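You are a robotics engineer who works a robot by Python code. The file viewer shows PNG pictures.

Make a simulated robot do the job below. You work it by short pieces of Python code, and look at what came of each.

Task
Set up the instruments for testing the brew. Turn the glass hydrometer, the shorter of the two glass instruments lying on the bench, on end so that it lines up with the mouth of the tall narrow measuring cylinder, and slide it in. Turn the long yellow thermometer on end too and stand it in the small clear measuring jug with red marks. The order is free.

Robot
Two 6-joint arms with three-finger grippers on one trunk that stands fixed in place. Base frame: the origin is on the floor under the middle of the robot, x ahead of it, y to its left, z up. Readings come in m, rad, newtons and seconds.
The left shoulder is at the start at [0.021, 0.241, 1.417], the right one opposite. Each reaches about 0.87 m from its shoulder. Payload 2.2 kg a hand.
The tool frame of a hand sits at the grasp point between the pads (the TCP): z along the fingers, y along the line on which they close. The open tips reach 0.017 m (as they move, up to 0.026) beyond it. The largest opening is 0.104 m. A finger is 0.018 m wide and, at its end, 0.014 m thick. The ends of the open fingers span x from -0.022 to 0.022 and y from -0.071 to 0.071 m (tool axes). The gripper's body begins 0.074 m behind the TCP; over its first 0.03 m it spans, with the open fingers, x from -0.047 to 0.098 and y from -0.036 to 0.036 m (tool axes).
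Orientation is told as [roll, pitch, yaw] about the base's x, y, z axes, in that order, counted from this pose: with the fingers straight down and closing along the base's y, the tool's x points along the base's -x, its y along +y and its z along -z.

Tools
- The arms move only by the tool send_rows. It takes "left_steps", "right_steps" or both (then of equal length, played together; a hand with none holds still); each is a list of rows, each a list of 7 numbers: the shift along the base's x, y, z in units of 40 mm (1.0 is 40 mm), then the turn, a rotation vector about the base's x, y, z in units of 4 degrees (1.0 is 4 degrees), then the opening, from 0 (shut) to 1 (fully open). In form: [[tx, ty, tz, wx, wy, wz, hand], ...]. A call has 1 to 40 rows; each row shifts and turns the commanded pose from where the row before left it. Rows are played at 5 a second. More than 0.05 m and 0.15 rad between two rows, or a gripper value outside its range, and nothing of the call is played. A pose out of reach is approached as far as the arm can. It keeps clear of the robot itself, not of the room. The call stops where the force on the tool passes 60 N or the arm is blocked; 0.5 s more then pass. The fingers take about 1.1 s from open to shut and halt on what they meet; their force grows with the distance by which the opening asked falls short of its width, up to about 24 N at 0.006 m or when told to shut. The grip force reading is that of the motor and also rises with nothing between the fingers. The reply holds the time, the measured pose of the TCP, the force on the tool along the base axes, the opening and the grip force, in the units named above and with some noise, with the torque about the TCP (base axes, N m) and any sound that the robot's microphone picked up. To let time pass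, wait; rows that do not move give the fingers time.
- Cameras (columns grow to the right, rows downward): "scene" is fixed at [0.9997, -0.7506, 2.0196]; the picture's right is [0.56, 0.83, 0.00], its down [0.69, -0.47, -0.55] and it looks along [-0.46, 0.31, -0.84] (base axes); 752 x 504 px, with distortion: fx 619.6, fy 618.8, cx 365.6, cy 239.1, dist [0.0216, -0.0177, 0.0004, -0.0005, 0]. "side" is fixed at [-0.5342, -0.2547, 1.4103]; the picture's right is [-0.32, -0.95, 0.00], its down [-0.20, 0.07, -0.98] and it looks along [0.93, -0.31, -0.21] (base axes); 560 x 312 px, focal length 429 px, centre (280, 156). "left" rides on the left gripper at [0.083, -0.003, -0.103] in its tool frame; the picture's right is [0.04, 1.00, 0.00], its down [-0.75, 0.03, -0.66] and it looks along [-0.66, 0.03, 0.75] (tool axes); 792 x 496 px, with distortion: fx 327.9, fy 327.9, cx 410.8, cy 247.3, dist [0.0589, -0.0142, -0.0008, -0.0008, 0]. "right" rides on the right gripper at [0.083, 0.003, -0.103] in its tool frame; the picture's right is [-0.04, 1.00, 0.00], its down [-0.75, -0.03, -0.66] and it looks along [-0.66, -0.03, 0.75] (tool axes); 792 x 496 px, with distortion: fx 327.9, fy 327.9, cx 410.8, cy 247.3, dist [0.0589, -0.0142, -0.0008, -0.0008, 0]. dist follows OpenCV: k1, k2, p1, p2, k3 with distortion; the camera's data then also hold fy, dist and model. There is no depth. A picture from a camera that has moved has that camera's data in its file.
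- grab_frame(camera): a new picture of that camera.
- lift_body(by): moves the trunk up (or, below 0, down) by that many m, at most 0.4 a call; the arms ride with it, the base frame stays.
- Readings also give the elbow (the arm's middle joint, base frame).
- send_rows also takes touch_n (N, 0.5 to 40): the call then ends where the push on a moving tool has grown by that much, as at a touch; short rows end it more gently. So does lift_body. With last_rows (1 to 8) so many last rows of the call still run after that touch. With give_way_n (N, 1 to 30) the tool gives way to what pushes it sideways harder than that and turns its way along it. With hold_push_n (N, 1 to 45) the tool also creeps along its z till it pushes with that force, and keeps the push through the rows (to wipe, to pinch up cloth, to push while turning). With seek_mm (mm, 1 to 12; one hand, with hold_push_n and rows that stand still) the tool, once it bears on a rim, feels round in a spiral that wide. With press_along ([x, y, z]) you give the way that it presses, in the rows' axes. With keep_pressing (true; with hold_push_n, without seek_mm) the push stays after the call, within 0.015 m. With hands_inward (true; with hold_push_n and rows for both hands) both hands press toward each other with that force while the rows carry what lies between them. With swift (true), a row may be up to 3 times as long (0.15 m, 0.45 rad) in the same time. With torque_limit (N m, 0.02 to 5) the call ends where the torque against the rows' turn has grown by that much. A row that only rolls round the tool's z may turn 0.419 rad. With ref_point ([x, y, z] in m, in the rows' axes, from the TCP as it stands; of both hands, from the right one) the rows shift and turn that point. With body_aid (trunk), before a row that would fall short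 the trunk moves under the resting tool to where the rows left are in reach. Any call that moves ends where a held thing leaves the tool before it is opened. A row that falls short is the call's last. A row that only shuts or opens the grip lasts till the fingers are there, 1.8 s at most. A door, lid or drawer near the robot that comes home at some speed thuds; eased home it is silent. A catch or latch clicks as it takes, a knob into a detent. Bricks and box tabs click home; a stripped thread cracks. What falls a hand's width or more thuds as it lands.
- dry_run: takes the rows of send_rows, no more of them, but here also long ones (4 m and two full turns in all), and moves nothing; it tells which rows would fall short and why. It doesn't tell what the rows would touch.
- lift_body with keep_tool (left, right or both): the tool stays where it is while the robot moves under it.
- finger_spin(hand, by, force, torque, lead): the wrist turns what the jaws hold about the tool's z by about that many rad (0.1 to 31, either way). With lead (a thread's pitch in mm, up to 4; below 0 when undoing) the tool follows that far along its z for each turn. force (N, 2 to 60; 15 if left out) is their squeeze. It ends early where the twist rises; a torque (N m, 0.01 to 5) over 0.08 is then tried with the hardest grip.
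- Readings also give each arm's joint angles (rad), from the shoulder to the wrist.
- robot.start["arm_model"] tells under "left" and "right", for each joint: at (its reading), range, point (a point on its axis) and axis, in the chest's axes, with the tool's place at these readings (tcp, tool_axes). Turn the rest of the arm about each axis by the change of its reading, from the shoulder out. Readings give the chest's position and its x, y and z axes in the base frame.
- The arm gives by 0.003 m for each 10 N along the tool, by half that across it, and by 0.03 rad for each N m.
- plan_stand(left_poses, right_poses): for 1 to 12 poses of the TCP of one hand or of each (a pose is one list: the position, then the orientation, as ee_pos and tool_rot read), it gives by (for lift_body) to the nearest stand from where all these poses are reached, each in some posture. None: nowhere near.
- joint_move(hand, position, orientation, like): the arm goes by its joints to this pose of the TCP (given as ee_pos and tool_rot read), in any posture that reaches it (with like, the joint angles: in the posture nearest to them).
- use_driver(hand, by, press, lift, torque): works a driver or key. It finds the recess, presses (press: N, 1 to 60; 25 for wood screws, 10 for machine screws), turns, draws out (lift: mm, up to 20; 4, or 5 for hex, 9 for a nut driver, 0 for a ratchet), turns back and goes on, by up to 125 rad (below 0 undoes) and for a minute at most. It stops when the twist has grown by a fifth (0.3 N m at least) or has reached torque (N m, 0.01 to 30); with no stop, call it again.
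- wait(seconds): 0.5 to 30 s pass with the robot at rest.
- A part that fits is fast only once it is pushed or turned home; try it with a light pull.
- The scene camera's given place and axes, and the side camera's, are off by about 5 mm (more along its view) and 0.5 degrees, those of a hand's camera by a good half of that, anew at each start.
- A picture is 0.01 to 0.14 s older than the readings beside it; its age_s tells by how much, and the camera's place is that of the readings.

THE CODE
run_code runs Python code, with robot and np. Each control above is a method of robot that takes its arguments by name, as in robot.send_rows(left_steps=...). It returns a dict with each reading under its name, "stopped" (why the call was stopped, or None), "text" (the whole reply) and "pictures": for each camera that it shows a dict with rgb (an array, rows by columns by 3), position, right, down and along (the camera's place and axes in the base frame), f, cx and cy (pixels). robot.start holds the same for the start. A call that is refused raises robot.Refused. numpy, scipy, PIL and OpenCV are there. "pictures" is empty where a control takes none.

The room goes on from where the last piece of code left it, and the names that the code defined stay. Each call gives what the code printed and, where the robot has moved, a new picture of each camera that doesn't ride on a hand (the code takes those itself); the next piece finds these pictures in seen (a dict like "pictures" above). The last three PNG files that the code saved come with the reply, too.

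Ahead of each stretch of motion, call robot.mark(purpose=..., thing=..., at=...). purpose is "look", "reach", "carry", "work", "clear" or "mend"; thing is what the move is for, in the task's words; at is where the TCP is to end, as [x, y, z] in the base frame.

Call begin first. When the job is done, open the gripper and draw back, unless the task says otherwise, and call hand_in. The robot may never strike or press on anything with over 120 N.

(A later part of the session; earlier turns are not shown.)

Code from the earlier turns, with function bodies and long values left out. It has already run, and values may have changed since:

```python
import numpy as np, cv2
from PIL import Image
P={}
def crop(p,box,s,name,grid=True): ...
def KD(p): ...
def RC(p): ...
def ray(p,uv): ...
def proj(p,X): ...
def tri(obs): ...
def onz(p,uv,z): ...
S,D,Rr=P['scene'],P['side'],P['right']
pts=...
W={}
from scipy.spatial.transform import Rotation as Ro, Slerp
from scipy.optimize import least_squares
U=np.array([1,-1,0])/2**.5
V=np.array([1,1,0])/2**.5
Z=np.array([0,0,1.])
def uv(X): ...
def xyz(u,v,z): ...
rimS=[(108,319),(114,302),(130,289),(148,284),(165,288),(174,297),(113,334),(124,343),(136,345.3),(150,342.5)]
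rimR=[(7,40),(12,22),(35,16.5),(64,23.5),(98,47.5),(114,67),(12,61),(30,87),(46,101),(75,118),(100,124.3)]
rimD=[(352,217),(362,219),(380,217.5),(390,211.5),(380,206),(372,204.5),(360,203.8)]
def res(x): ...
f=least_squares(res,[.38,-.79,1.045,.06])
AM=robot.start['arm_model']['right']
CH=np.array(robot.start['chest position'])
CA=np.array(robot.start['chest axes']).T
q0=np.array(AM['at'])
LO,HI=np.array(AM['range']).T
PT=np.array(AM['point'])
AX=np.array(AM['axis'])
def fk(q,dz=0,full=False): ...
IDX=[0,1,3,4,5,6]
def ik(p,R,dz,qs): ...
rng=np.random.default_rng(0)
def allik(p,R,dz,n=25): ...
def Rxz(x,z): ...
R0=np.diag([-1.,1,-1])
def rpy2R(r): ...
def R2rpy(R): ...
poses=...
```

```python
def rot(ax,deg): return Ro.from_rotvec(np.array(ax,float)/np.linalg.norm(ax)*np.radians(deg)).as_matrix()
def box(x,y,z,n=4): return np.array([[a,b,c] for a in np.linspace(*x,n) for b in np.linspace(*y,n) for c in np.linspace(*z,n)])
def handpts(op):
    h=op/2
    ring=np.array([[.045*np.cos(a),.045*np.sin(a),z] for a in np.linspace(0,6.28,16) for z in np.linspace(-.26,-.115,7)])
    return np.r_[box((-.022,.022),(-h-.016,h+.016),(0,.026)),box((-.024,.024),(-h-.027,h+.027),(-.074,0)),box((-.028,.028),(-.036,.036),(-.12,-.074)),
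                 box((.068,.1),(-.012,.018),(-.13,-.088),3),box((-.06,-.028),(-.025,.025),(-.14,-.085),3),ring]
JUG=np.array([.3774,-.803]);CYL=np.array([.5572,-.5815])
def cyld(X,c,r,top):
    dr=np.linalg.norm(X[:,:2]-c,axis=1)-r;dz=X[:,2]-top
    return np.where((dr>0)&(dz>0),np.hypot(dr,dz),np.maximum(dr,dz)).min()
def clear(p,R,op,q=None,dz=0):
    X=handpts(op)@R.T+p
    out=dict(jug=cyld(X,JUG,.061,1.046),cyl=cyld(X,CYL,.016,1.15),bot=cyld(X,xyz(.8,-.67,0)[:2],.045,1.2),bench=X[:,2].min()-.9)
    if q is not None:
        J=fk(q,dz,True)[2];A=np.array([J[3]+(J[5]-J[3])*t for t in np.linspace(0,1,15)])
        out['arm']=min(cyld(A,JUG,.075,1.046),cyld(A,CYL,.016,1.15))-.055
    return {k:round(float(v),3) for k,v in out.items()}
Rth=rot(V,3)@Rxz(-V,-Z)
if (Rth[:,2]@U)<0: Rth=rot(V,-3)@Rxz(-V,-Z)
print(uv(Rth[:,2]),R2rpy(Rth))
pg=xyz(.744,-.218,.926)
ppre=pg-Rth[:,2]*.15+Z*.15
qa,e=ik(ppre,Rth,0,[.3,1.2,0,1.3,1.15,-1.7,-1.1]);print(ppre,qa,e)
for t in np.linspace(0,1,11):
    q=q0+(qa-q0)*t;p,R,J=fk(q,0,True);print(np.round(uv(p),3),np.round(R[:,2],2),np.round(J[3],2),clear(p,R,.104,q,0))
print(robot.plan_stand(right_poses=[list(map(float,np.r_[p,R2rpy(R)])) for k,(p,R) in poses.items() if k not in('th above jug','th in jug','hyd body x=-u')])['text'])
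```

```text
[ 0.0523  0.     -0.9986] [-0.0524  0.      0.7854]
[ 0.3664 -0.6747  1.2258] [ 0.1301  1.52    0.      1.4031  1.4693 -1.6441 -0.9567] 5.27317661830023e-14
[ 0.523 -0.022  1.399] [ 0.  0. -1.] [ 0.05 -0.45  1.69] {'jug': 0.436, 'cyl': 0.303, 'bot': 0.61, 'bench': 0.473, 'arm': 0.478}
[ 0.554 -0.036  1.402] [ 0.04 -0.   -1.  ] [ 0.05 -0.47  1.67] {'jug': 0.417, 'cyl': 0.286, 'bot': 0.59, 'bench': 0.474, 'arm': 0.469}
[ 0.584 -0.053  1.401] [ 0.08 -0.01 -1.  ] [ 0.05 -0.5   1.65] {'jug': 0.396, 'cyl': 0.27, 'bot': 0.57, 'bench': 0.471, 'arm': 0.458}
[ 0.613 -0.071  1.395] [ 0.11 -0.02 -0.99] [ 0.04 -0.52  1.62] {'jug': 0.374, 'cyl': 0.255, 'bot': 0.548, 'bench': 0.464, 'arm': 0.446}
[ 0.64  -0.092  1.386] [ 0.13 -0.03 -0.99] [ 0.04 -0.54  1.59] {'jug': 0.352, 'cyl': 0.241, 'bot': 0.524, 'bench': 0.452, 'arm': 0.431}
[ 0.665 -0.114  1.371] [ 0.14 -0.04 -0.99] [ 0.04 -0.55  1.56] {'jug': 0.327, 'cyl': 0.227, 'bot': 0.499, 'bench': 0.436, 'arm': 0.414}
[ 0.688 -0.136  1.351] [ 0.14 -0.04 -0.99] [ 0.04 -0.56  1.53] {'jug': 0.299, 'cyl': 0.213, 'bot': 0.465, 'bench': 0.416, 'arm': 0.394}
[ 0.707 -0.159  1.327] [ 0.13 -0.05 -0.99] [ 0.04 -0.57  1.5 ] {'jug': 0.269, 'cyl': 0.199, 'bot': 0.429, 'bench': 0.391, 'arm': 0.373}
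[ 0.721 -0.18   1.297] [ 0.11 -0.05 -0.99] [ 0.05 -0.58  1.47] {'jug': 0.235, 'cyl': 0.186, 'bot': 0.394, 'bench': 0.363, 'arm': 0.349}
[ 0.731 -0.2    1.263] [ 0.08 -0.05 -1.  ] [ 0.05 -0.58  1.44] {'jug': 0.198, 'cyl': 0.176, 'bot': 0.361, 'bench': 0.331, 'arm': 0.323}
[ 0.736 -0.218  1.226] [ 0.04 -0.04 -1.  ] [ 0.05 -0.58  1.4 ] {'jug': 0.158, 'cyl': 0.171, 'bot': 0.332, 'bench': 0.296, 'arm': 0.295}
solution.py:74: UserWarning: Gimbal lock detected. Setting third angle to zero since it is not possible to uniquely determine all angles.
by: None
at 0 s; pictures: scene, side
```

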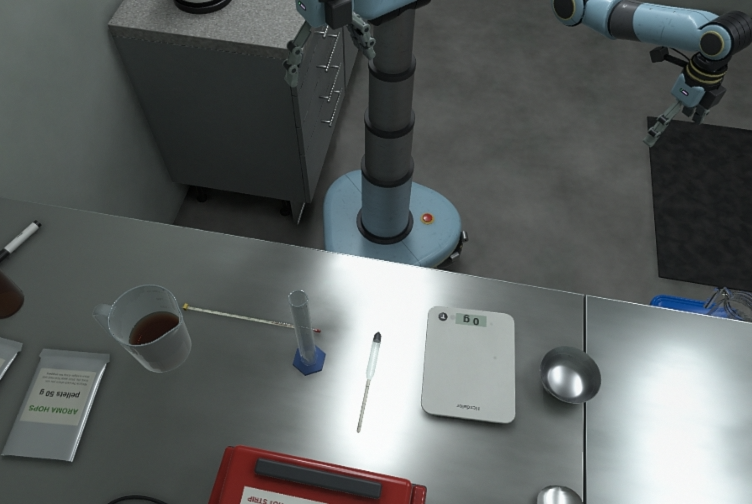

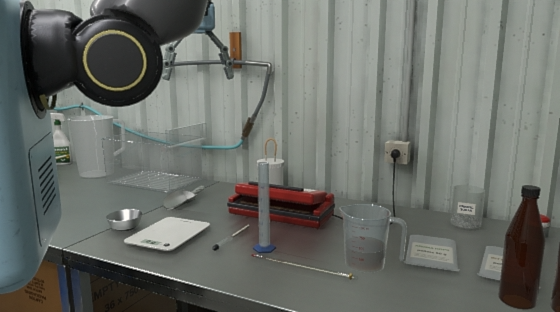

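```python
import warnings;warnings.filterwarnings('ignore')
for k,(p,R) in poses.items():
    print(k,robot.plan_stand(right_poses=[list(map(float,np.r_[p,R2rpy(R)]))])['text'])
def dirv(deg): return np.cos(np.radians(deg))*(-V)+np.sin(np.radians(deg))*U
def sim(wps,q,dz,n=6,op=.03,verbose=True):
    for (na,pa,Ra),(nb,pb,Rb) in zip(wps[:-1],wps[1:]):
        sl=Slerp([0,1],Ro.from_matrix([Ra,Rb]));em=0;cm={};qm=[]
        for t in np.linspace(0,1,n+1)[1:]:
            p=pa+(pb-pa)*t;R=sl(t).as_matrix();q,e=ik(p,R,dz,q);em=max(em,e);qm.append(q)
            for k,v in clear(p,R,op,q,dz).items(): cm[k]=min(cm.get(k,9),v)
        qm=np.array(qm)
        if verbose: print(f'{nb:10s}',np.round(q[IDX],2),'err %.4f'%em,'maxroll %.2f'%qm[:,1].max(),'minq5 %.2f'%qm[:,5].min(),cm)
    return q
for dz in (-.12,-.15):
  for ang in (35,):
    d=dirv(ang);J3=np.r_[JUG,0];side=np.cross(Z,d)
    Rl=rot(side,35)@Rxz(Z,d)
    pl=J3-d*.046+Z*.905+Rl[:,0]*.21-Rl[:,2]*.021
    Rh=rot(V,-4)@Rxz(U,-Z)
    if Rh[:,2]@U<0: Rh=rot(V,4)@Rxz(U,-Z)
    wps=[('pre',pg-Rth[:,2]*.12,Rth),('grasp',pg,Rth),('lift',pg+Z*.14,Rth),('above',J3-d*.035+Z*1.275,Rxz(Z,d)),('in',J3-d*.05+Z*1.13,Rxz(Z,d)),('lean',pl,Rl),('back',pl-Rl[:,2]*.06,Rl),
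     ('via',xyz(.68,-.05,1.18),Rxz(U-V,-Z)),('preh',xyz(.76,.102,1.03),Rh),('hb',xyz(.775,.102,.927),Rh),('hb2',xyz(.645,.102,.927),Rh),('hs',xyz(.783,.102,.927),Rh),('up',xyz(.76,.102,1.15),rot(V,-40 if (rot(V,-40)@U)[2]>0 else 40)@Rh),
     ('abovec',xyz(.785,-.017,1.36),Rxz(Z,U)),('inc',xyz(.785,-.017,1.175),Rxz(Z,U))]
    print('dz',dz,'ang',ang)
    q,e=ik(wps[0][1],Rth,dz,[.3,1.2,0,1.3,1.15,-1.7,-1.1]);print(q,e)
    sim(wps,q,dz)
```

```text
hyd body x=+u by: None
hyd body x=-u by: None
hyd above cyl by: 0.0
hyd in cyl by: 0.0
th grasp x=-v by: -0.2
th above jug by: -0.5
th in jug by: 0.0
th above jug -y by: 0.0
th in jug -y by: -0.1
dz -0.12 ang 35
[ 0.0523  1.442   0.      1.3897  1.4056 -1.5524 -0.965 ] 9.939654122036931e-14
grasp      [ 0.14  1.13  1.24  1.09 -1.51 -1.09] err 0.0000 maxroll 1.39 minq5 -1.55 {'jug': 0.015, 'cyl': 0.131, 'bot': 0.31, 'bench': -0.002, 'arm': 0.053}
lift       [ 0.19  1.38  1.36  1.32 -1.67 -1.  ] err 0.0000 maxroll 1.38 minq5 -1.67 {'jug': 0.015, 'cyl': 0.131, 'bot': 0.31, 'bench': 0.022, 'arm': 0.073}
above      [ 0.47  1.01  1.57 -0.64 -1.72 -2.04] err 0.0267 maxroll 1.21 minq5 -2.01 {'jug': 0.039, 'cyl': 0.116, 'bot': 0.318, 'bench': 0.167, 'arm': 0.12}
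in         [ 0.28  0.85  1.47 -0.76 -1.67 -1.78] err 0.0000 maxroll 1.00 minq5 -1.72 {'jug': 0.06, 'cyl': 0.078, 'bot': 0.317, 'bench': 0.17, 'arm': 0.068}
lean       [ 0.45  1.08  1.13  0.02 -1.51 -1.87] err 0.0000 maxroll 1.08 minq5 -1.67 {'jug': 0.012, 'cyl': 0.078, 'bot': 0.238, 'bench': 0.156, 'arm': 0.068}
back       [ 0.42  1.1   1.33  0.05 -1.7  -1.85] err 0.0000 maxroll 1.10 minq5 -1.70 {'jug': 0.016, 'cyl': 0.13, 'bot': 0.244, 'bench': 0.162, 'arm': 0.119}
via        [ 0.53  1.19  1.76  1.31 -2.01 -1.36] err 0.0609 maxroll 1.23 minq5 -2.01 {'jug': 0.053, 'cyl': 0.069, 'bot': 0.315, 'bench': 0.199, 'arm': 0.131}
preh       [ 1.01  0.39  0.92  0.18 -1.89 -2.62] err 0.0697 maxroll 1.05 minq5 -2.01 {'jug': 0.232, 'cyl': 0.026, 'bot': 0.529, 'bench': 0.103, 'arm': 0.089}
hb         [ 1.01  0.37  0.59  0.16 -1.56 -2.66] err 0.0000 maxroll 0.39 minq5 -1.84 {'jug': 0.302, 'cyl': 0.061, 'bot': 0.683, 'bench': -0.0, 'arm': 0.056}
hb2        [ 0.56  0.32  1.43  0.25 -1.94 -2.42] err 0.0000 maxroll 0.37 minq5 -1.94 {'jug': 0.304, 'cyl': 0.066, 'bot': 0.685, 'bench': -0.0, 'arm': 0.066}
hs         [ 1.08  0.37  0.46  0.14 -1.5  -2.68] err 0.0000 maxroll 0.37 minq5 -1.90 {'jug': 0.301, 'cyl': 0.061, 'bot': 0.683, 'bench': -0.0, 'arm': 0.053}
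up         [ 0.78  0.34  1.62 -0.18 -1.78 -2.62] err 0.0000 maxroll 0.38 minq5 -1.79 {'jug': 0.301, 'cyl': 0.061, 'bot': 0.684, 'bench': 0.035, 'arm': 0.067}
abovec     [ 0.66  0.79  1.97 -0.2  -1.36 -2.49] err 0.0000 maxroll 0.79 minq5 -1.74 {'jug': 0.31, 'cyl': 0.054, 'bot': 0.582, 'bench': 0.252, 'arm': 0.205}
inc        [ 0.21  0.73  1.92 -0.5  -1.1  -2.09] err 0.0000 maxroll 0.81 minq5 -1.33 {'jug': 0.214, 'cyl': 0.003, 'bot': 0.566, 'bench': 0.215, 'arm': 0.163}
dz -0.15 ang 35
[ 0.0808  1.4892  0.      1.3967  1.4471 -1.5896 -0.9603] 2.0980130985908037e-13
grasp      [ 0.12  1.2   1.28  1.15 -1.54 -1.05] err 0.0000 maxroll 1.44 minq5 -1.58 {'jug': 0.015, 'cyl': 0.131, 'bot': 0.31, 'bench': -0.002, 'arm': 0.053}
lift       [ 0.27  1.39  1.36  1.31 -1.75 -1.  ] err 0.0000 maxroll 1.39 minq5 -1.75 {'jug': 0.015, 'cyl': 0.131, 'bot': 0.31, 'bench': 0.022, 'arm': 0.073}
above      [ 0.54  1.01  1.57 -0.65 -1.72 -2.11] err 0.0360 maxroll 1.28 minq5 -2.01 {'jug': 0.039, 'cyl': 0.116, 'bot': 0.318, 'bench': 0.167, 'arm': 0.12}
in         [ 0.3   0.89  1.51 -0.73 -1.7  -1.83] err 0.0000 maxroll 1.01 minq5 -1.73 {'jug': 0.06, 'cyl': 0.078, 'bot': 0.317, 'bench': 0.17, 'arm': 0.068}
lean       [ 0.49  1.1   1.15  0.03 -1.55 -1.91] err 0.0000 maxroll 1.10 minq5 -1.70 {'jug': 0.012, 'cyl': 0.078, 'bot': 0.238, 'bench': 0.156, 'arm': 0.068}
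back       [ 0.48  1.11  1.34  0.04 -1.74 -1.9 ] err 0.0000 maxroll 1.12 minq5 -1.74 {'jug': 0.016, 'cyl': 0.13, 'bot': 0.244, 'bench': 0.162, 'arm': 0.119}
via        [ 0.55  1.24  1.78  1.37 -2.01 -1.33] err 0.0714 maxroll 1.30 minq5 -2.01 {'jug': 0.053, 'cyl': 0.069, 'bot': 0.315, 'bench': 0.199, 'arm': 0.131}
preh       [ 1.05  0.39  0.93  0.18 -1.95 -2.63] err 0.0819 maxroll 1.11 minq5 -2.01 {'jug': 0.232, 'cyl': 0.026, 'bot': 0.529, 'bench': 0.103, 'arm': 0.078}
hb         [ 1.01  0.38  0.68  0.17 -1.65 -2.65] err 0.0000 maxroll 0.39 minq5 -1.91 {'jug': 0.302, 'cyl': 0.061, 'bot': 0.683, 'bench': -0.0, 'arm': 0.056}
hb2        [ 0.59  0.33  1.47  0.26 -2.01 -2.42] err 0.0020 maxroll 0.38 minq5 -2.01 {'jug': 0.304, 'cyl': 0.066, 'bot': 0.685, 'bench': -0.0, 'arm': 0.066}
hs         [ 1.07  0.38  0.58  0.15 -1.61 -2.67] err 0.0000 maxroll 0.38 minq5 -1.97 {'jug': 0.301, 'cyl': 0.061, 'bot': 0.683, 'bench': -0.0, 'arm': 0.053}
up         [ 0.85  0.34  1.62 -0.19 -1.83 -2.65] err 0.0000 maxroll 0.39 minq5 -1.84 {'jug': 0.301, 'cyl': 0.061, 'bot': 0.684, 'bench': 0.035, 'arm': 0.067}
abovec     [ 0.75  0.76  1.95 -0.18 -1.4  -2.57] err 0.0000 maxroll 0.76 minq5 -1.79 {'jug': 0.31, 'cyl': 0.054, 'bot': 0.582, 'bench': 0.252, 'arm': 0.202}
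inc        [ 0.26  0.76  1.95 -0.44 -1.15 -2.15] err 0.0000 maxroll 0.81 minq5 -1.36 {'jug': 0.214, 'cyl': 0.003, 'bot': 0.566, 'bench': 0.215, 'arm': 0.163}
at 0 s; pictures: scene, side
```

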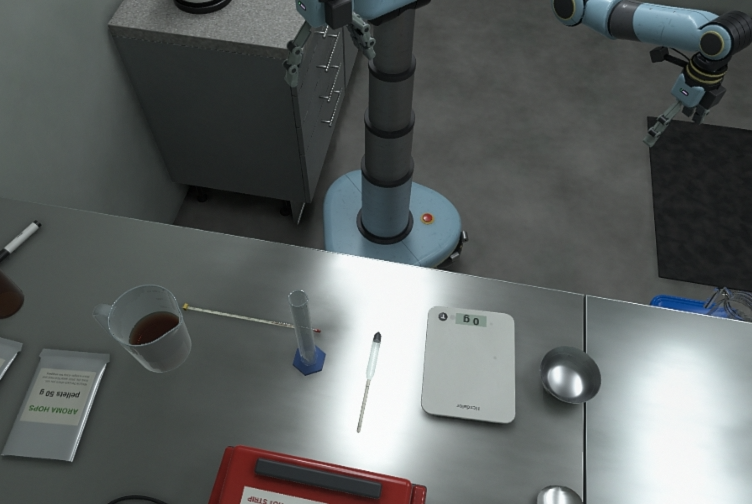

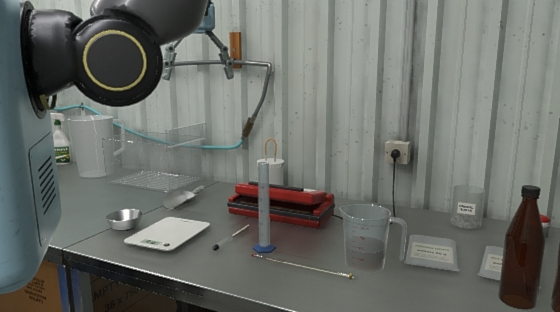

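```python
for dx,dzz in ((.03,0),(.05,0),(.06,0),(.075,0)):
    r=robot.dry_run(left_steps=[[dx/.04,0,dzz/.04,0,0,0,1]]);print(dx,np.hypot(.593+dx,.084-dzz),r['text'])
for u in (.72,.745,.775):
    print(u,robot.plan_stand(right_poses=[list(map(float,np.r_[xyz(u,.102,.927),R2rpy(Rh)]))])['text'])
```

```text
0.03 0.6286374153675551 every row is in reach
0.05 0.6484635687530951 every row is in reach
0.06 0.6583805890212743 every row is in reach
0.075 0.6732607221574713 left hand would fall short: row 1 (row 1: the arm is stretched; short by 0.01 m and 0.0 rad; the last pose is in reach with the trunk moved by -0.1 m; with body_aid the robot looks for a place from which the rows are in reach)
0.72 by: -0.2
0.745 by: -0.2
0.775 by: -0.2
at 0 s; pictures: scene, side
```

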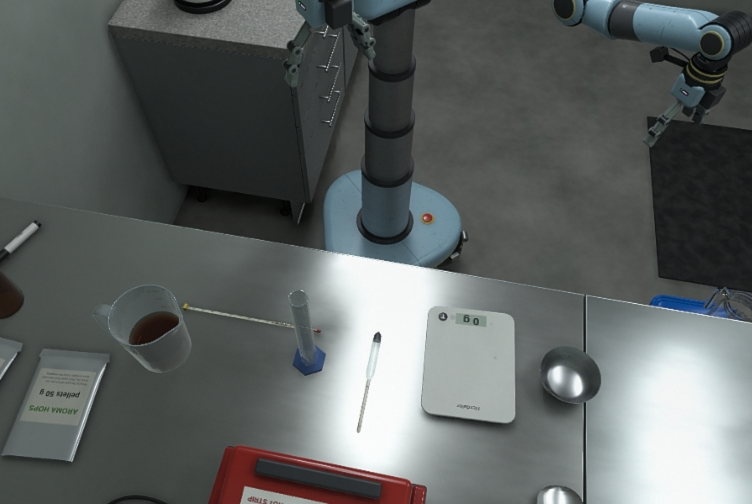

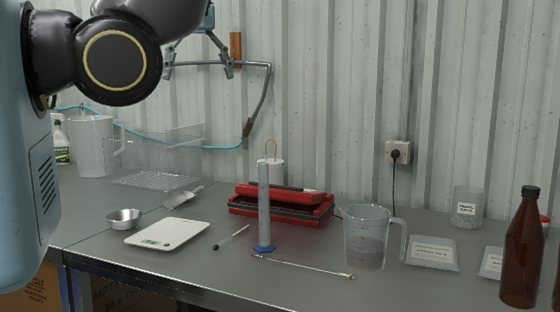

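```python
from scipy.interpolate import PchipInterpolator, CubicSpline
from scipy.spatial.transform import RotationSpline
def path(wps,vlin=.035,vrot=.13,minrows=3,ramp=2):
    # wps: list of (p,R,opening m); smooth curve through them, sampled as rows
    Pp=np.array([w[0] for w in wps]);Rs=Ro.from_matrix([w[1] for w in wps]);O=np.array([w[2] for w in wps])
    seg=[max(np.linalg.norm(Pp[i+1]-Pp[i])/vlin,(Rs[i+1]*Rs[i].inv()).magnitude()/vrot,.2) for i in range(len(wps)-1)]
    s=np.r_[0,np.cumsum(seg)]
    fp=PchipInterpolator(s,np.array([uv(p) for p in Pp]))
    rv=(Rs*Rs[0].inv()).as_rotvec();fr=PchipInterpolator(s,np.array([uv(r) for r in rv]))
    ss=np.linspace(0,s[-1],400);pp=fp(ss);rr=Ro.from_rotvec(fr(ss))
    c=np.r_[0,np.cumsum(np.maximum(np.linalg.norm(np.diff(pp,axis=0),axis=1)/vlin,(rr[1:]*rr[:-1].inv()).magnitude()/vrot)+1e-9)]
    n=minrows
    while True:
        w=np.minimum(1,np.minimum(np.arange(1,n+1),np.arange(n,0,-1))/(ramp+1))
        if w.sum()>=c[-1]: break
        n+=1
    sk=np.interp(np.cumsum(w)/w.sum()*c[-1],c,ss)
    return [(xyz(*fp(x)),(Ro.from_rotvec(xyz(*fr(x)))*Rs[0]).as_matrix(),float(np.interp(x,s,O))) for x in sk]
def rows(p,R,samples):
    out=[]
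    for a,B,o in samples:
        out.append([float(x) for x in np.r_[(a-p)/.04,Ro.from_matrix(B@R.T).as_rotvec()/np.radians(4),np.clip(o/.104,0,1)]]);p,R=a,B
    return out
def simp(samples,q,dz,held=None,every=1):
    for i,(p,R,o) in enumerate(samples):
        qn,e=ik(p,R,dz,q);st=np.abs(qn-q).max();q=qn;c=clear(p,R,o,q,dz)
        if held is not None:
            X=held@R.T+p;c['held']=(round(cyld(X,JUG,.062,1.046),3),round(cyld(X,CYL,.016,1.15),3),round(X[:,2].min()-.9,3))
        if i%every==0 or i==len(samples)-1 or e>1e-3: print(i,np.round(uv(p),3),np.round(q[IDX],2),'e%.3f st%.2f'%(e,st),' '.join(f'{k}{np.round(v,3)}' for k,v in c.items() if k!='bot'))
    return q
def Rdp(ang,pitch):  # tool x along dirv(ang), raised by pitch
    d=dirv(ang);a=np.radians(pitch);return Rxz(np.cos(a)*d+np.sin(a)*Z,np.sin(a)*d-np.cos(a)*Z)
TH=np.array([[x,0,.021] for x in np.linspace(-.21,.09,16)])
dz=-.125;d=dirv(45);J3=np.r_[JUG,0]
qg,e=ik(pg,Rth,dz,[.14,1.13,0,1.24,1.09,-1.5,-1.1])
sm=path([(pg,Rth,0),(pg-Rth[:,2]*.05,Rth,0),(xyz(.725,-.215,1.06),Rdp(15,15),0),(xyz(.76,-.235,1.18),Rdp(42,50),0),(J3-d*.035+Z*1.275,Rdp(45,90),0)])
simp(sm,qg,dz,TH);
```

```text
0 [ 0.744 -0.218  0.937] [ 0.13  1.17  1.26  1.13 -1.52 -1.07] e0.000 st0.02 jug0.02 cyl0.131 bench0.01 arm0.062 held[0.028 0.045 0.016]
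1 [ 0.743 -0.218  0.959] [ 0.11  1.22  1.3   1.18 -1.54 -1.04] e0.000 st0.05 jug0.02 cyl0.131 bench0.032 arm0.083 held[0.029 0.046 0.038]
2 [ 0.739 -0.218  0.992] [ 0.09  1.3   1.35  1.25 -1.57 -1.01] e0.000 st0.08 jug0.03 cyl0.131 bench0.065 arm0.115 held[0.031 0.053 0.068]
3 [ 0.732 -0.217  1.02 ] [ 0.15  1.31  1.41  1.19 -1.69 -1.05] e0.000 st0.12 jug0.036 cyl0.122 bench0.092 arm0.144 held[0.031 0.075 0.079]
4 [ 0.727 -0.215  1.041] [ 0.22  1.28  1.46  1.08 -1.82 -1.12] e0.000 st0.13 jug0.041 cyl0.118 bench0.111 arm0.14 held[0.028 0.097 0.082]
5 [ 0.725 -0.215  1.063] [ 0.31  1.23  1.5   0.94 -1.96 -1.22] e0.000 st0.14 jug0.046 cyl0.117 bench0.132 arm0.14 held[0.031 0.115 0.086]
6 [ 0.727 -0.216  1.085] [ 0.32  1.24  1.55  0.87 -2.01 -1.3 ] e0.005 st0.08 jug0.048 cyl0.118 bench0.153 arm0.147 held[0.049 0.128 0.091]
7 [ 0.731 -0.218  1.104] [ 0.31  1.27  1.61  0.83 -2.01 -1.37] e0.010 st0.07 jug0.057 cyl0.123 bench0.171 arm0.157 held[0.065 0.139 0.095]
8 [ 0.736 -0.221  1.122] [ 0.31  1.29  1.65  0.76 -2.01 -1.45] e0.010 st0.08 jug0.071 cyl0.129 bench0.188 arm0.165 held[0.078 0.148 0.097]
9 [ 0.743 -0.225  1.139] [ 0.31  1.29  1.69  0.66 -2.01 -1.54] e0.007 st0.09 jug0.081 cyl0.135 bench0.205 arm0.171 held[0.088 0.155 0.099]
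10 [ 0.75  -0.229  1.156] [ 0.33  1.28  1.72  0.54 -2.01 -1.63] e0.003 st0.12 jug0.09 cyl0.141 bench0.222 arm0.176 held[0.094 0.16  0.101]
11 [ 0.758 -0.234  1.174] [ 0.34  1.27  1.75  0.42 -2.   -1.71] e0.000 st0.13 jug0.101 cyl0.145 bench0.241 arm0.179 held[0.095 0.163 0.104]
12 [ 0.766 -0.239  1.194] [ 0.33  1.27  1.77  0.29 -1.98 -1.76] e0.000 st0.13 jug0.117 cyl0.148 bench0.261 arm0.18 held[0.089 0.166 0.11 ]
13 [ 0.774 -0.245  1.212] [ 0.31  1.27  1.79  0.18 -1.95 -1.8 ] e0.000 st0.11 jug0.135 cyl0.152 bench0.28 arm0.179 held[0.076 0.175 0.117]
14 [ 0.782 -0.252  1.229] [ 0.28  1.29  1.79  0.08 -1.9  -1.82] e0.000 st0.10 jug0.153 cyl0.156 bench0.299 arm0.176 held[0.054 0.19  0.126]
15 [ 0.791 -0.26   1.245] [ 0.24  1.31  1.78 -0.02 -1.84 -1.81] e0.000 st0.10 jug0.172 cyl0.158 bench0.308 arm0.17 held[0.025 0.209 0.136]
16 [ 0.801 -0.268  1.261] [ 0.2   1.33  1.76 -0.13 -1.78 -1.8 ] e0.000 st0.10 jug0.183 cyl0.158 bench0.311 arm0.162 held[0.004 0.232 0.15 ]
17 [ 0.807 -0.273  1.27 ] [ 0.19  1.33  1.74 -0.2  -1.74 -1.79] e0.000 st0.08 jug0.18 cyl0.159 bench0.314 arm0.156 held[0.014 0.25  0.16 ]
18 [ 0.81  -0.276  1.275] [ 0.18  1.33  1.73 -0.25 -1.72 -1.78] e0.000 st0.04 jug0.179 cyl0.159 bench0.315 arm0.152 held[0.019 0.259 0.165]
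at 0 s; pictures: none, as the robot has not moved
```

```python
def st(r):
    global cur,curR,curq,curdz,last
    last=r;cur=np.array(r['right_ee_pos']);curR=rpy2R(r['right_tool_rot']);curq=np.array(r['right_joint angles']);curdz=r['chest position'][2]-CH[2]
    print('t',r['t'],'stopped',r['stopped'],'uv',uv(cur),'x',uv(curR[:,0]),'z',uv(curR[:,2]),'F',r['right_wrist_force'],'M',r['right_moment'],'op',r['right_opening'],'ff',r['right_finger_force'],'q',curq[IDX],'dz %.3f'%curdz)
def grab(c): return robot.grab_frame(camera=c)['pictures'][c]
def L(x): return [float(a) for a in x]
ppre=pg-Rth[:,2]*.14+Z*.125
qa,e=ik(ppre,Rth,0,[.14,1.3,0,1.3,1.2,-1.6,-1.0]);print(qa,e)
robot.mark(purpose='reach',thing='long yellow thermometer',at=L(pg))
r=robot.joint_move(hand='right',position=L(ppre),orientation=L(R2rpy(Rth)),like=L(qa));st(r)
H1=grab('right')
r=robot.lift_body(by=-.125);st(r)
H2=grab('right')
Image.fromarray(H1['rgb']).save('a.png');Image.fromarray(H2['rgb']).save('b.png')
```

```text
[ 0.0321  1.5158  0.      1.4016  1.4816 -1.5467 -0.9541] 1.967792020205165e-08
t 2.4 stopped None uv [ 0.7378 -0.2169  1.1903] x [-0.0014 -1.     -0.003 ] z [ 0.053   0.0029 -0.9986] F [0.6, 0.3, 0.3] M [0.0, -0.01, 0.0] op 0.104 ff 0.1 q [ 0.012  1.532  1.4    1.503 -1.529 -0.956] dz 0.000
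t 4.5 stopped None uv [ 0.7378 -0.2167  1.0603] x [-0.0014 -1.      0.009 ] z [ 0.042  -0.0091 -0.9991] F [0.7, 0.5, -0.1] M [-0.02, 0.0, -0.01] op 0.104 ff 0.1 q [-0.009  1.55   1.405  1.524 -1.508 -0.948] dz -0.124
at 4 s; pictures: scene, side, a.png, b.png
```

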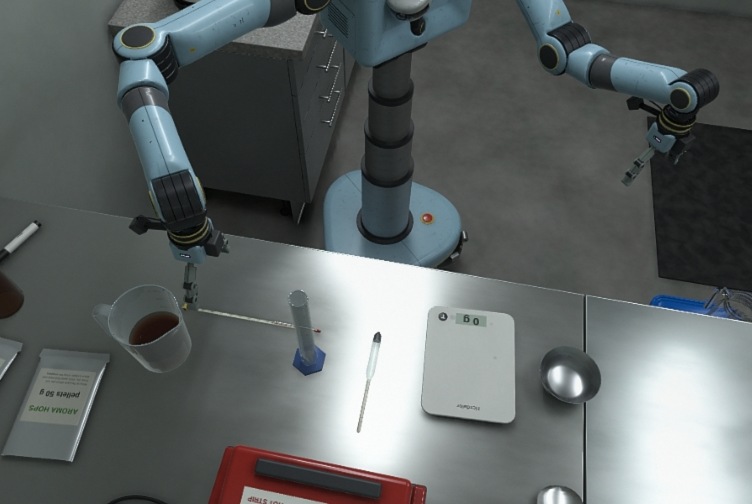

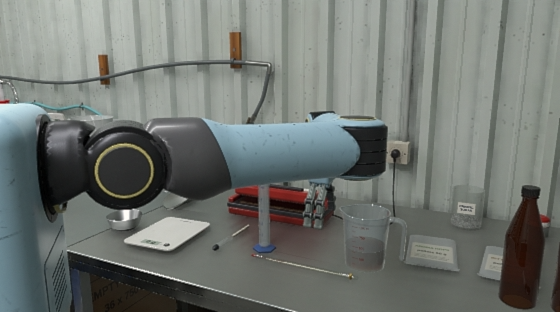

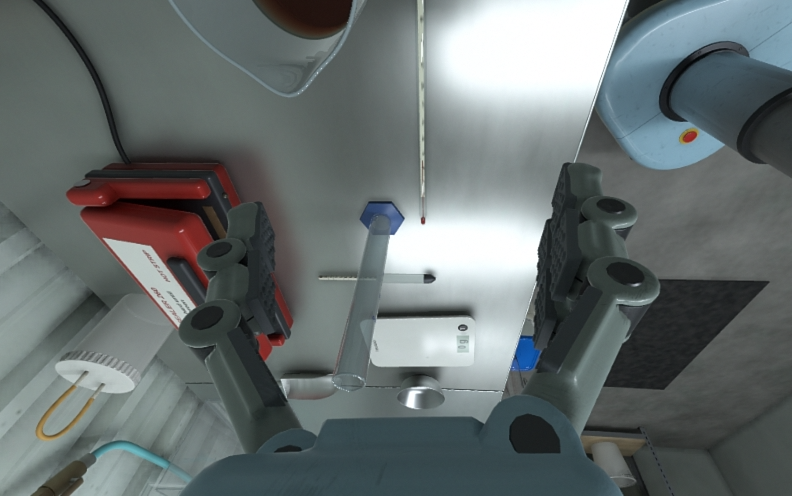

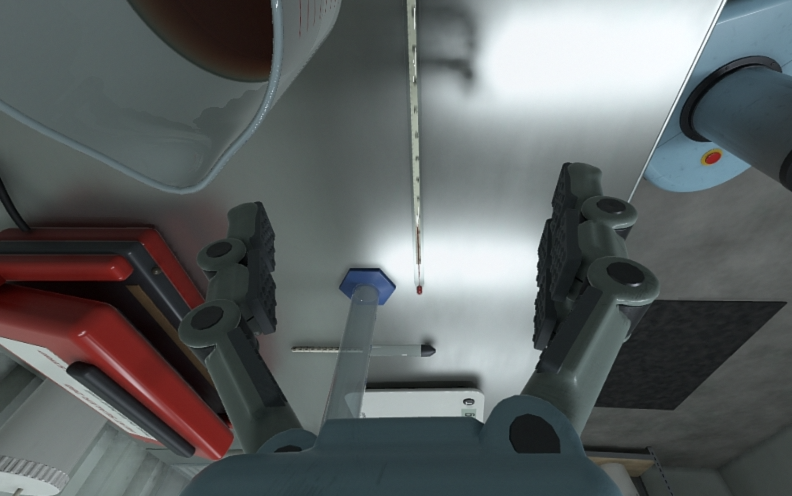

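```python
crop(H1,(305,190,455,400),5,'a.png')
crop(H2,(280,250,450,370),6,'b.png')
crop(H2,(370,0,460,150),6,'c.png')
```

```text
at 4 s; pictures: a.png, b.png, c.png
```

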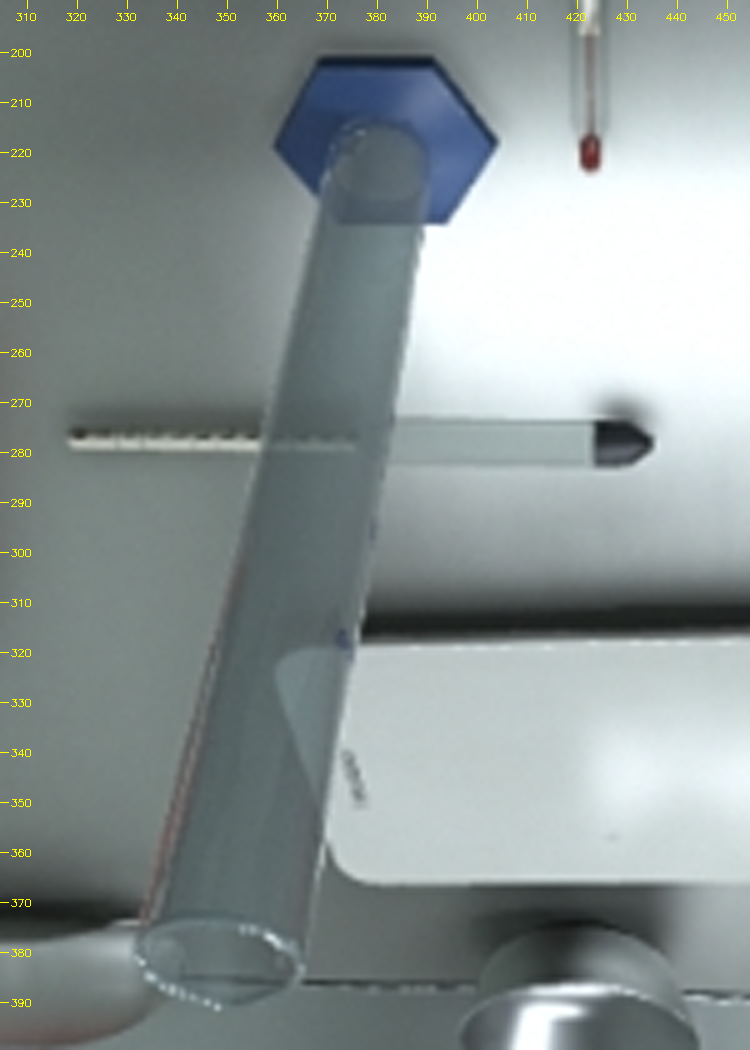

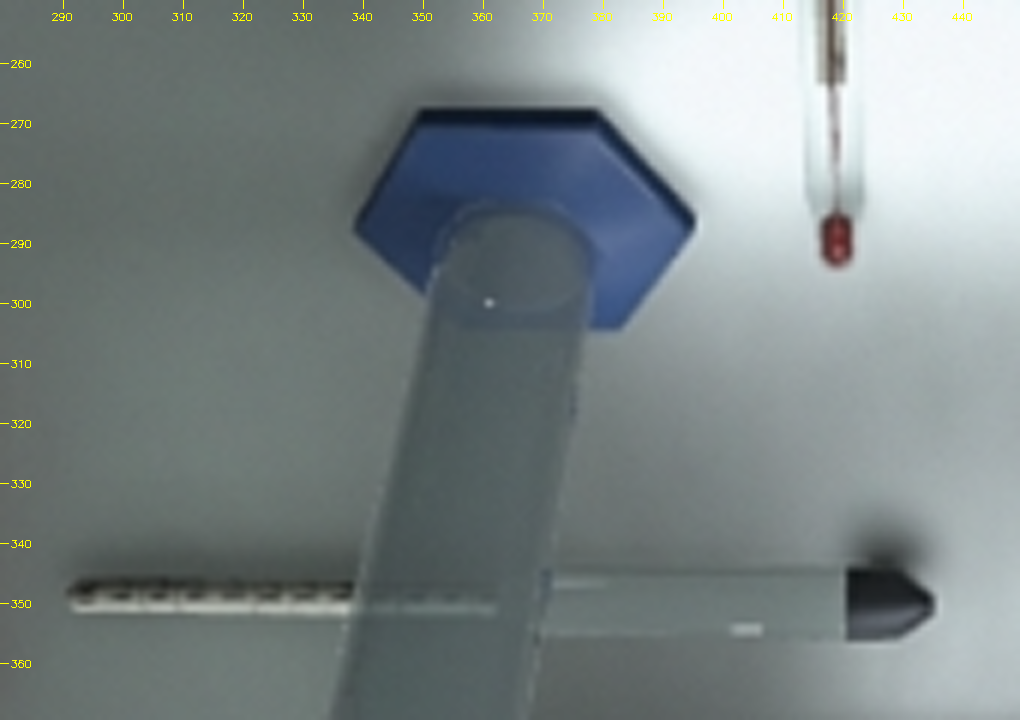

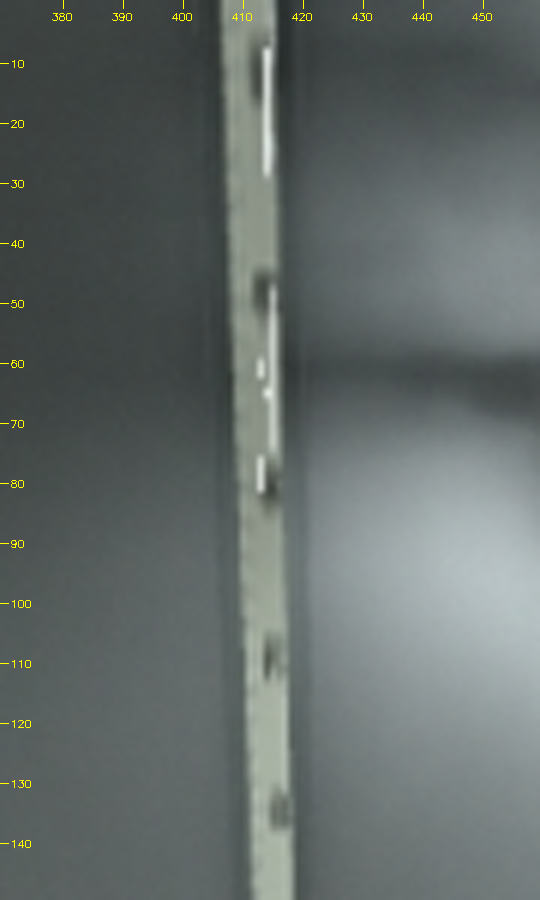

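```python
for p,n in ((S,'scene'),(D,'side'),(Rr,'right'),(H1,'right'),(H2,'right')): p['cam']=n
pts['hyd_tip']+=[(H1,(435.3,278)),(H2,(435.3,350.2))]
pts['hyd_top']+=[(H1,(318.3,277.2)),(H2,(291,348.6))]
pts['hyd_neck']+=[(H1,(376,277.6)),(H2,(362.5,349.3))]
pts['th_bulb']+=[(H1,(422.6,219.9)),(H2,(419,289.3))]
pts['cyl_mouth']+=[(H1,(348.3,382))]
pts['cyl_base']+=[(H1,(381.8,218.3)),(H2,(367,287.2))]
pts['spout']+=[(H1,(290,96)),(H2,(186,191))]
pts['hyd_col']=[(S,(376.2,340.6)),(Rr,(380,177)),(H1,(423.5,278)),(H2,(420.7,350.1))]
CAL={c:np.zeros(6) for c in('scene','side','right')}
def adj(p,c=None):
    c=CAL[p['cam']] if c is None else c
    R=RC(p);R2=cv2.Rodrigues(c[3:])[0]@R;o=dict(p);o['position']=np.array(p['position'])+R.T@c[:3];o['right'],o['down'],o['along']=R2;return o
extra=[]
def bundle():
    ks=list(pts);cs=list(CAL)
    def f(x):
        C={c:x[6*i:6*i+6] for i,c in enumerate(cs)};X=x[18:].reshape(-1,3);r=[]
        for k,Xk in zip(ks,X):
            for p,q in pts[k]: r+=list((proj(adj(p,C[p['cam']]),Xk)[0]-q)/(2.5 if k=='spout' else .5))
        for c in cs:
            s=.55 if c=='right' else 1
            r+=list(C[c][:3]/(.004*s))+list(C[c][3:]/(.007*s))
        r+=list((X[ks.index('cyl_mouth')]-X[ks.index('cyl_base')])[:2]/.0005)
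        for e in extra: r+=list(e(C,dict(zip(ks,X))))
        return r
    x0=np.r_[np.zeros(18),np.concatenate([tri(pts[k])[0] for k in ks])]
    s=least_squares(f,x0,loss='soft_l1',x_scale=.01)
    for i,c in enumerate(cs): CAL[c]=s.x[6*i:6*i+6];print(c,CAL[c])
    for k,X in zip(ks,s.x[18:].reshape(-1,3)): W[k]=X;print(k,uv(X),[round(float(np.linalg.norm(proj(adj(p),X)[0]-q)),1) for p,q in pts[k]])
bundle()
for q in ((411,0),(412.6,60),(415,145),(418,255)): print(uv(onz(adj(H2),q,.906)),uv(onz(H2,q,.906)))
sc=seen['scene'];sc['cam']='scene'
crop(sc,(90,180,260,380),5,'a.png')
```

```text
scene [ 0.0002 -0.0003 -0.0003 -0.0068  0.0009  0.002 ]
side [ 0.0009 -0.0018 -0.0007  0.0002 -0.0031 -0.0009]
right [ 0.0013 -0.0009  0.     -0.     -0.0033 -0.0016]
hyd_tip [0.7206 0.0991 0.9126] [0.4, 0.5, 0.4, 0.3, 0.2]
hyd_top [0.9199 0.1    0.9119] [0.1, 0.5, 0.4, 0.1, 0.4]
hyd_neck [0.8204 0.1    0.9124] [0.3, 0.3, 0.3, 0.3, 0.3]
th_bulb [ 0.74   -0.018   0.9087] [0.2, 0.3, 0.1, 0.2, 0.1]
th_cap [ 0.7396 -0.2903  0.9101] [0.2, 0.0, 0.1]
cyl_mouth [ 0.8005 -0.0188  1.1526] [0.1, 0.3, 2.3, 1.2]
cyl_base [ 0.8002 -0.0192  0.9063] [0.4, 0.3, 0.5, 0.2, 0.2]
spout [ 0.8291 -0.2295  1.0467] [1.0, 0.2, 2.4, 1.2, 0.7]
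hyd_col [0.7407 0.0998 0.9126] [0.1, 0.5, 0.1, 0.4]
[ 0.7391 -0.2798  0.906 ] [ 0.7414 -0.2792  0.906 ]
[ 0.7393 -0.2479  0.906 ] [ 0.7415 -0.2472  0.906 ]
[ 0.7394 -0.1881  0.906 ] [ 0.7418 -0.1873  0.906 ]
[ 0.7399 -0.0682  0.906 ] [ 0.7423 -0.0671  0.906 ]
at 4 s; pictures: a.png
```

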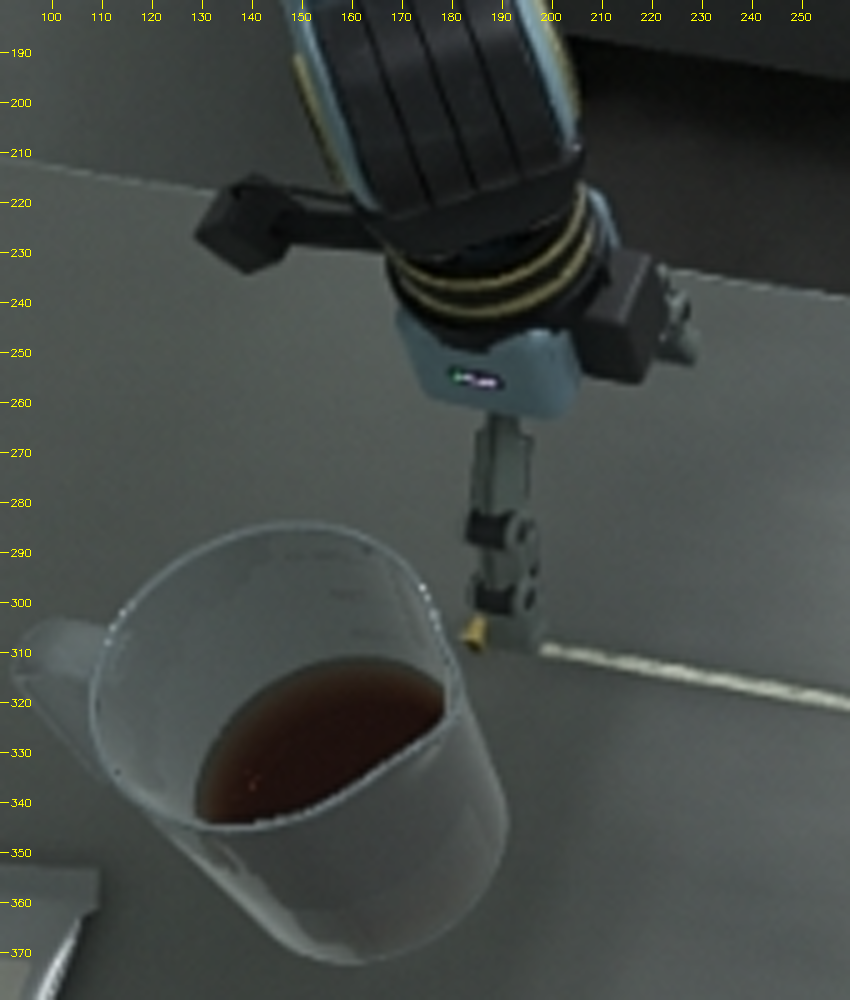

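```python
rimH=[(276,10),(277,50),(270,95),(0,107),(60,137)]
def res(x):
    r=[]
    for p,Lp,w in((S,rimS,1),(Rr,rimR,1),(D,rimD,.3),(H2,rimH[:2],1)):
        for q in Lp:
            X=onz(adj(p),q,x[2]); r.append(w*(np.linalg.norm(X[:2]-x[:2])-x[3]))
    return r
f=least_squares(res,[.38,-.79,1.045,.06]);print('jug',f.x,uv(f.x[:3]),np.abs(f.fun).max())
JUG=f.x[:2].copy();CYL=W['cyl_mouth'][:2].copy()
pg=xyz(.7385,-.218,.929)
print(clear(pg,Rth,.036))
pa=pg-Rth[:,2]*.022
fr=np.cumsum([.01,.03,.06,.14,.22,.24,.2,.1])
sl=Slerp([0,1],Ro.from_matrix([curR,Rth]))
sm=[(cur+(pa-cur)*t,sl(min(t,1)).as_matrix(),.034) for t in fr]
simp(sm,curq+np.array([.05,-.05,0,0,0,0,0]),curdz)
rw=rows(cur,curR,sm);print(robot.dry_run(right_steps=rw)['text'])
r=robot.send_rows(right_steps=rw);st(r);print(r['pictures'].keys())
H3=grab('right');H3['cam']='right';Image.fromarray(H3['rgb']).save('a.png')
```

```text
jug [ 0.3742 -0.798   1.0471  0.0587] [ 0.8289 -0.2996  1.0471] 0.002496358726316225
{'jug': 0.012, 'cyl': 0.129, 'bot': 0.311, 'bench': 0.001}
0 [ 0.738 -0.217  1.059] [ 0.15  1.41  1.38  1.35 -1.65 -0.97] e0.000 st0.17 jug0.021 cyl0.127 bench0.132 arm0.173
1 [ 0.738 -0.217  1.056] [ 0.14  1.41  1.38  1.35 -1.64 -0.97] e0.000 st0.01 jug0.019 cyl0.127 bench0.128 arm0.171
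2 [ 0.738 -0.217  1.049] [ 0.13  1.4   1.38  1.35 -1.63 -0.97] e0.000 st0.02 jug0.015 cyl0.127 bench0.122 arm0.168
3 [ 0.738 -0.217  1.034] [ 0.1   1.39  1.38  1.34 -1.6  -0.97] e0.000 st0.03 jug0.014 cyl0.128 bench0.106 arm0.153
4 [ 0.738 -0.217  1.01 ] [ 0.08  1.35  1.37  1.31 -1.56 -0.98] e0.000 st0.04 jug0.014 cyl0.128 bench0.082 arm0.13
5 [ 0.737 -0.218  0.984] [ 0.07  1.3   1.35  1.26 -1.54 -1.  ] e0.000 st0.05 jug0.014 cyl0.129 bench0.056 arm0.105
6 [ 0.737 -0.218  0.962] [ 0.07  1.25  1.33  1.22 -1.52 -1.01] e0.000 st0.05 jug0.014 cyl0.129 bench0.034 arm0.085
7 [ 0.737 -0.218  0.951] [ 0.07  1.23  1.32  1.2  -1.51 -1.02] e0.000 st0.02 jug0.014 cyl0.13 bench0.023 arm0.075
every row is in reach
t 6.5 stopped None uv [ 0.738  -0.2173  0.9497] x [-0.0004 -1.      0.004 ] z [ 0.053  -0.004  -0.9986] F [0.3, 0.4, 0.5] M [0.0, 0.02, 0.01] op 0.0346 ff 0.2 q [ 0.037  1.265  1.337  1.241 -1.471 -1.005] dz -0.124
dict_keys([])
at 7 s; pictures: scene, side, a.png
```

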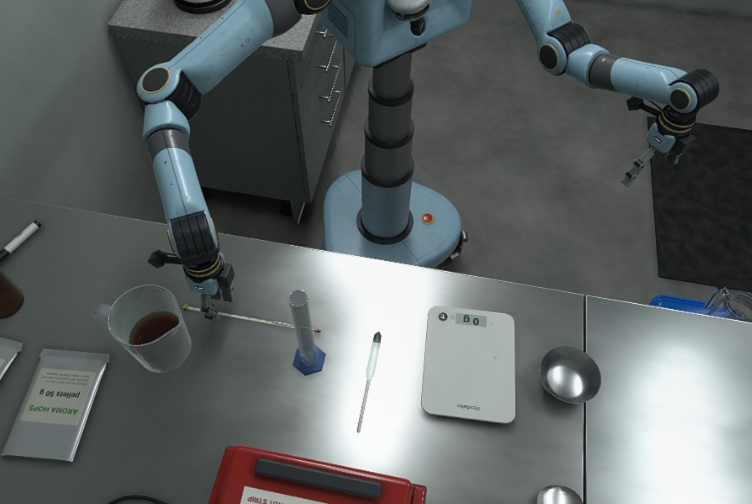

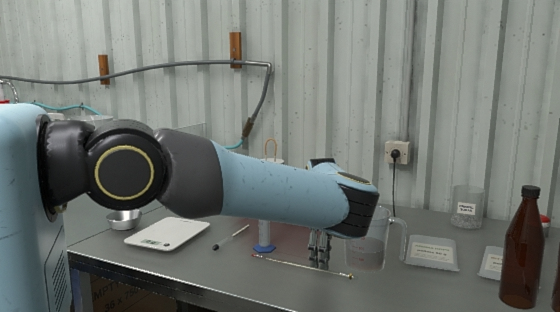

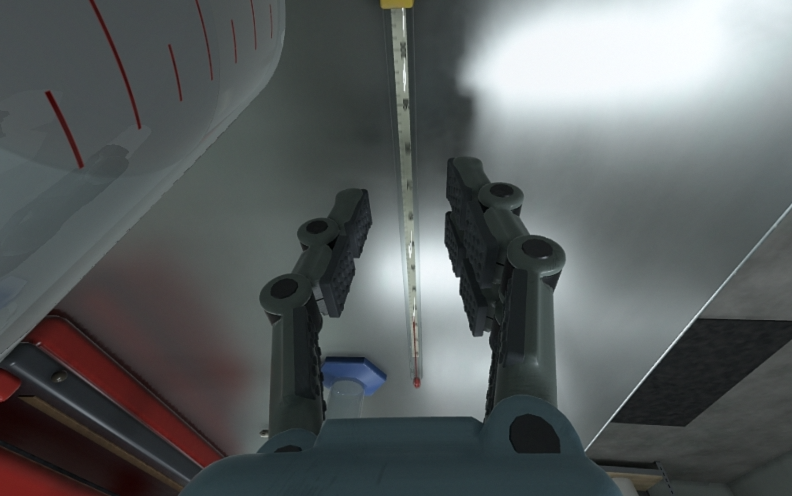

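```python
crop(H3,(280,140,540,400),4,'a.png')
H3['tcp']=cur.copy();H3['R']=curR.copy()
def tool_on(p,q,axis,val,cal=True):
    o,v=ray(adj(p) if cal else p,q);o=p['R'].T@(o-p['tcp']);v=p['R'].T@v
    return o+v*(val-o[axis])/v[axis]
print(uv(tri([(adj(H1),(422.6,219.9)),(adj(H2),(419,289.3)),(adj(H3),(417,382.5))])[0]))
```

```text
[ 0.7396 -0.0179  0.9088]
at 7 s; pictures: a.png
```

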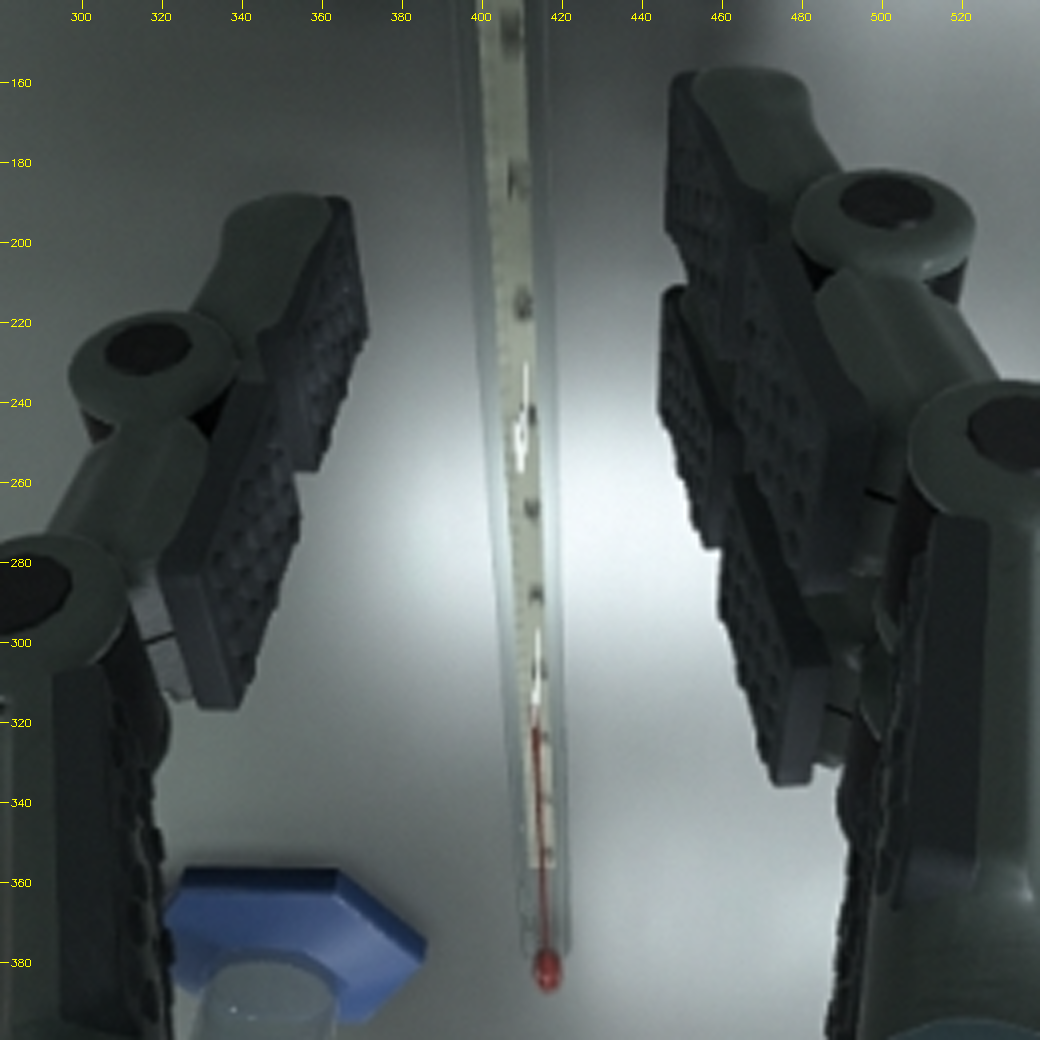

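```python
for n,q,x in [('S tip near',(367,190),.009),('S tip far',(372,222),-.009),('S distal base near',(351,221.5),.009),('S distal base far',(359,257),-.009),('S mid base near',(329,283),.009),('S mid base far',(339.5,316.5),-.009),
              ('D1 tip near',(447,158.5),.022),('D1 tip far',(446,197),.004),('D2 tip near',(445,212),-.004),('D2 tip far',(444,242),-.022),('D2 distal base far',(456,276),-.022),('D2 mid base far',(473.5,335.5),-.022),('D1 mid base near',(490,246),.022)]:
    print(n,tool_on(H3,q,0,x),tool_on(H3,q,0,x,False))
for q in ((396,180),(417.3,180),(399,8)): print(uv(onz(adj(H3),q,.9095)))
```

```text
S tip near [ 0.009  -0.015   0.0226] [ 0.009  -0.0166  0.021 ]
S tip far [-0.009  -0.015   0.0234] [-0.009  -0.0167  0.022 ]
S distal base near [ 0.009  -0.019  -0.0002] [ 0.009  -0.0205 -0.0017]
S distal base far [-0.009  -0.0184 -0.001 ] [-0.009  -0.02   -0.0022]
S mid base near [ 0.009  -0.0216 -0.0322] [ 0.009  -0.023  -0.0334]
S mid base far [-0.009  -0.0217 -0.0314] [-0.009  -0.0232 -0.0325]
D1 tip near [0.022  0.0196 0.0231] [0.022  0.0176 0.0214]
D1 tip far [0.004  0.0197 0.0225] [0.004  0.0178 0.0211]
D2 tip near [-0.004   0.0195  0.0224] [-0.004   0.0175  0.021 ]
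D2 tip far [-0.022   0.0195  0.0223] [-0.022   0.0176  0.021 ]
D2 distal base far [-0.022   0.0229 -0.0013] [-0.022   0.021  -0.0023]
D2 mid base far [-0.022   0.026  -0.0319] [-0.022   0.0242 -0.0328]
D1 mid base near [ 0.022   0.0269 -0.032 ] [ 0.022   0.0251 -0.0332]
[ 0.7433 -0.2208  0.9095]
[ 0.7329 -0.2206  0.9095]
[ 0.7375 -0.2872  0.9095]
at 7 s; pictures: none, as the robot has not moved
```

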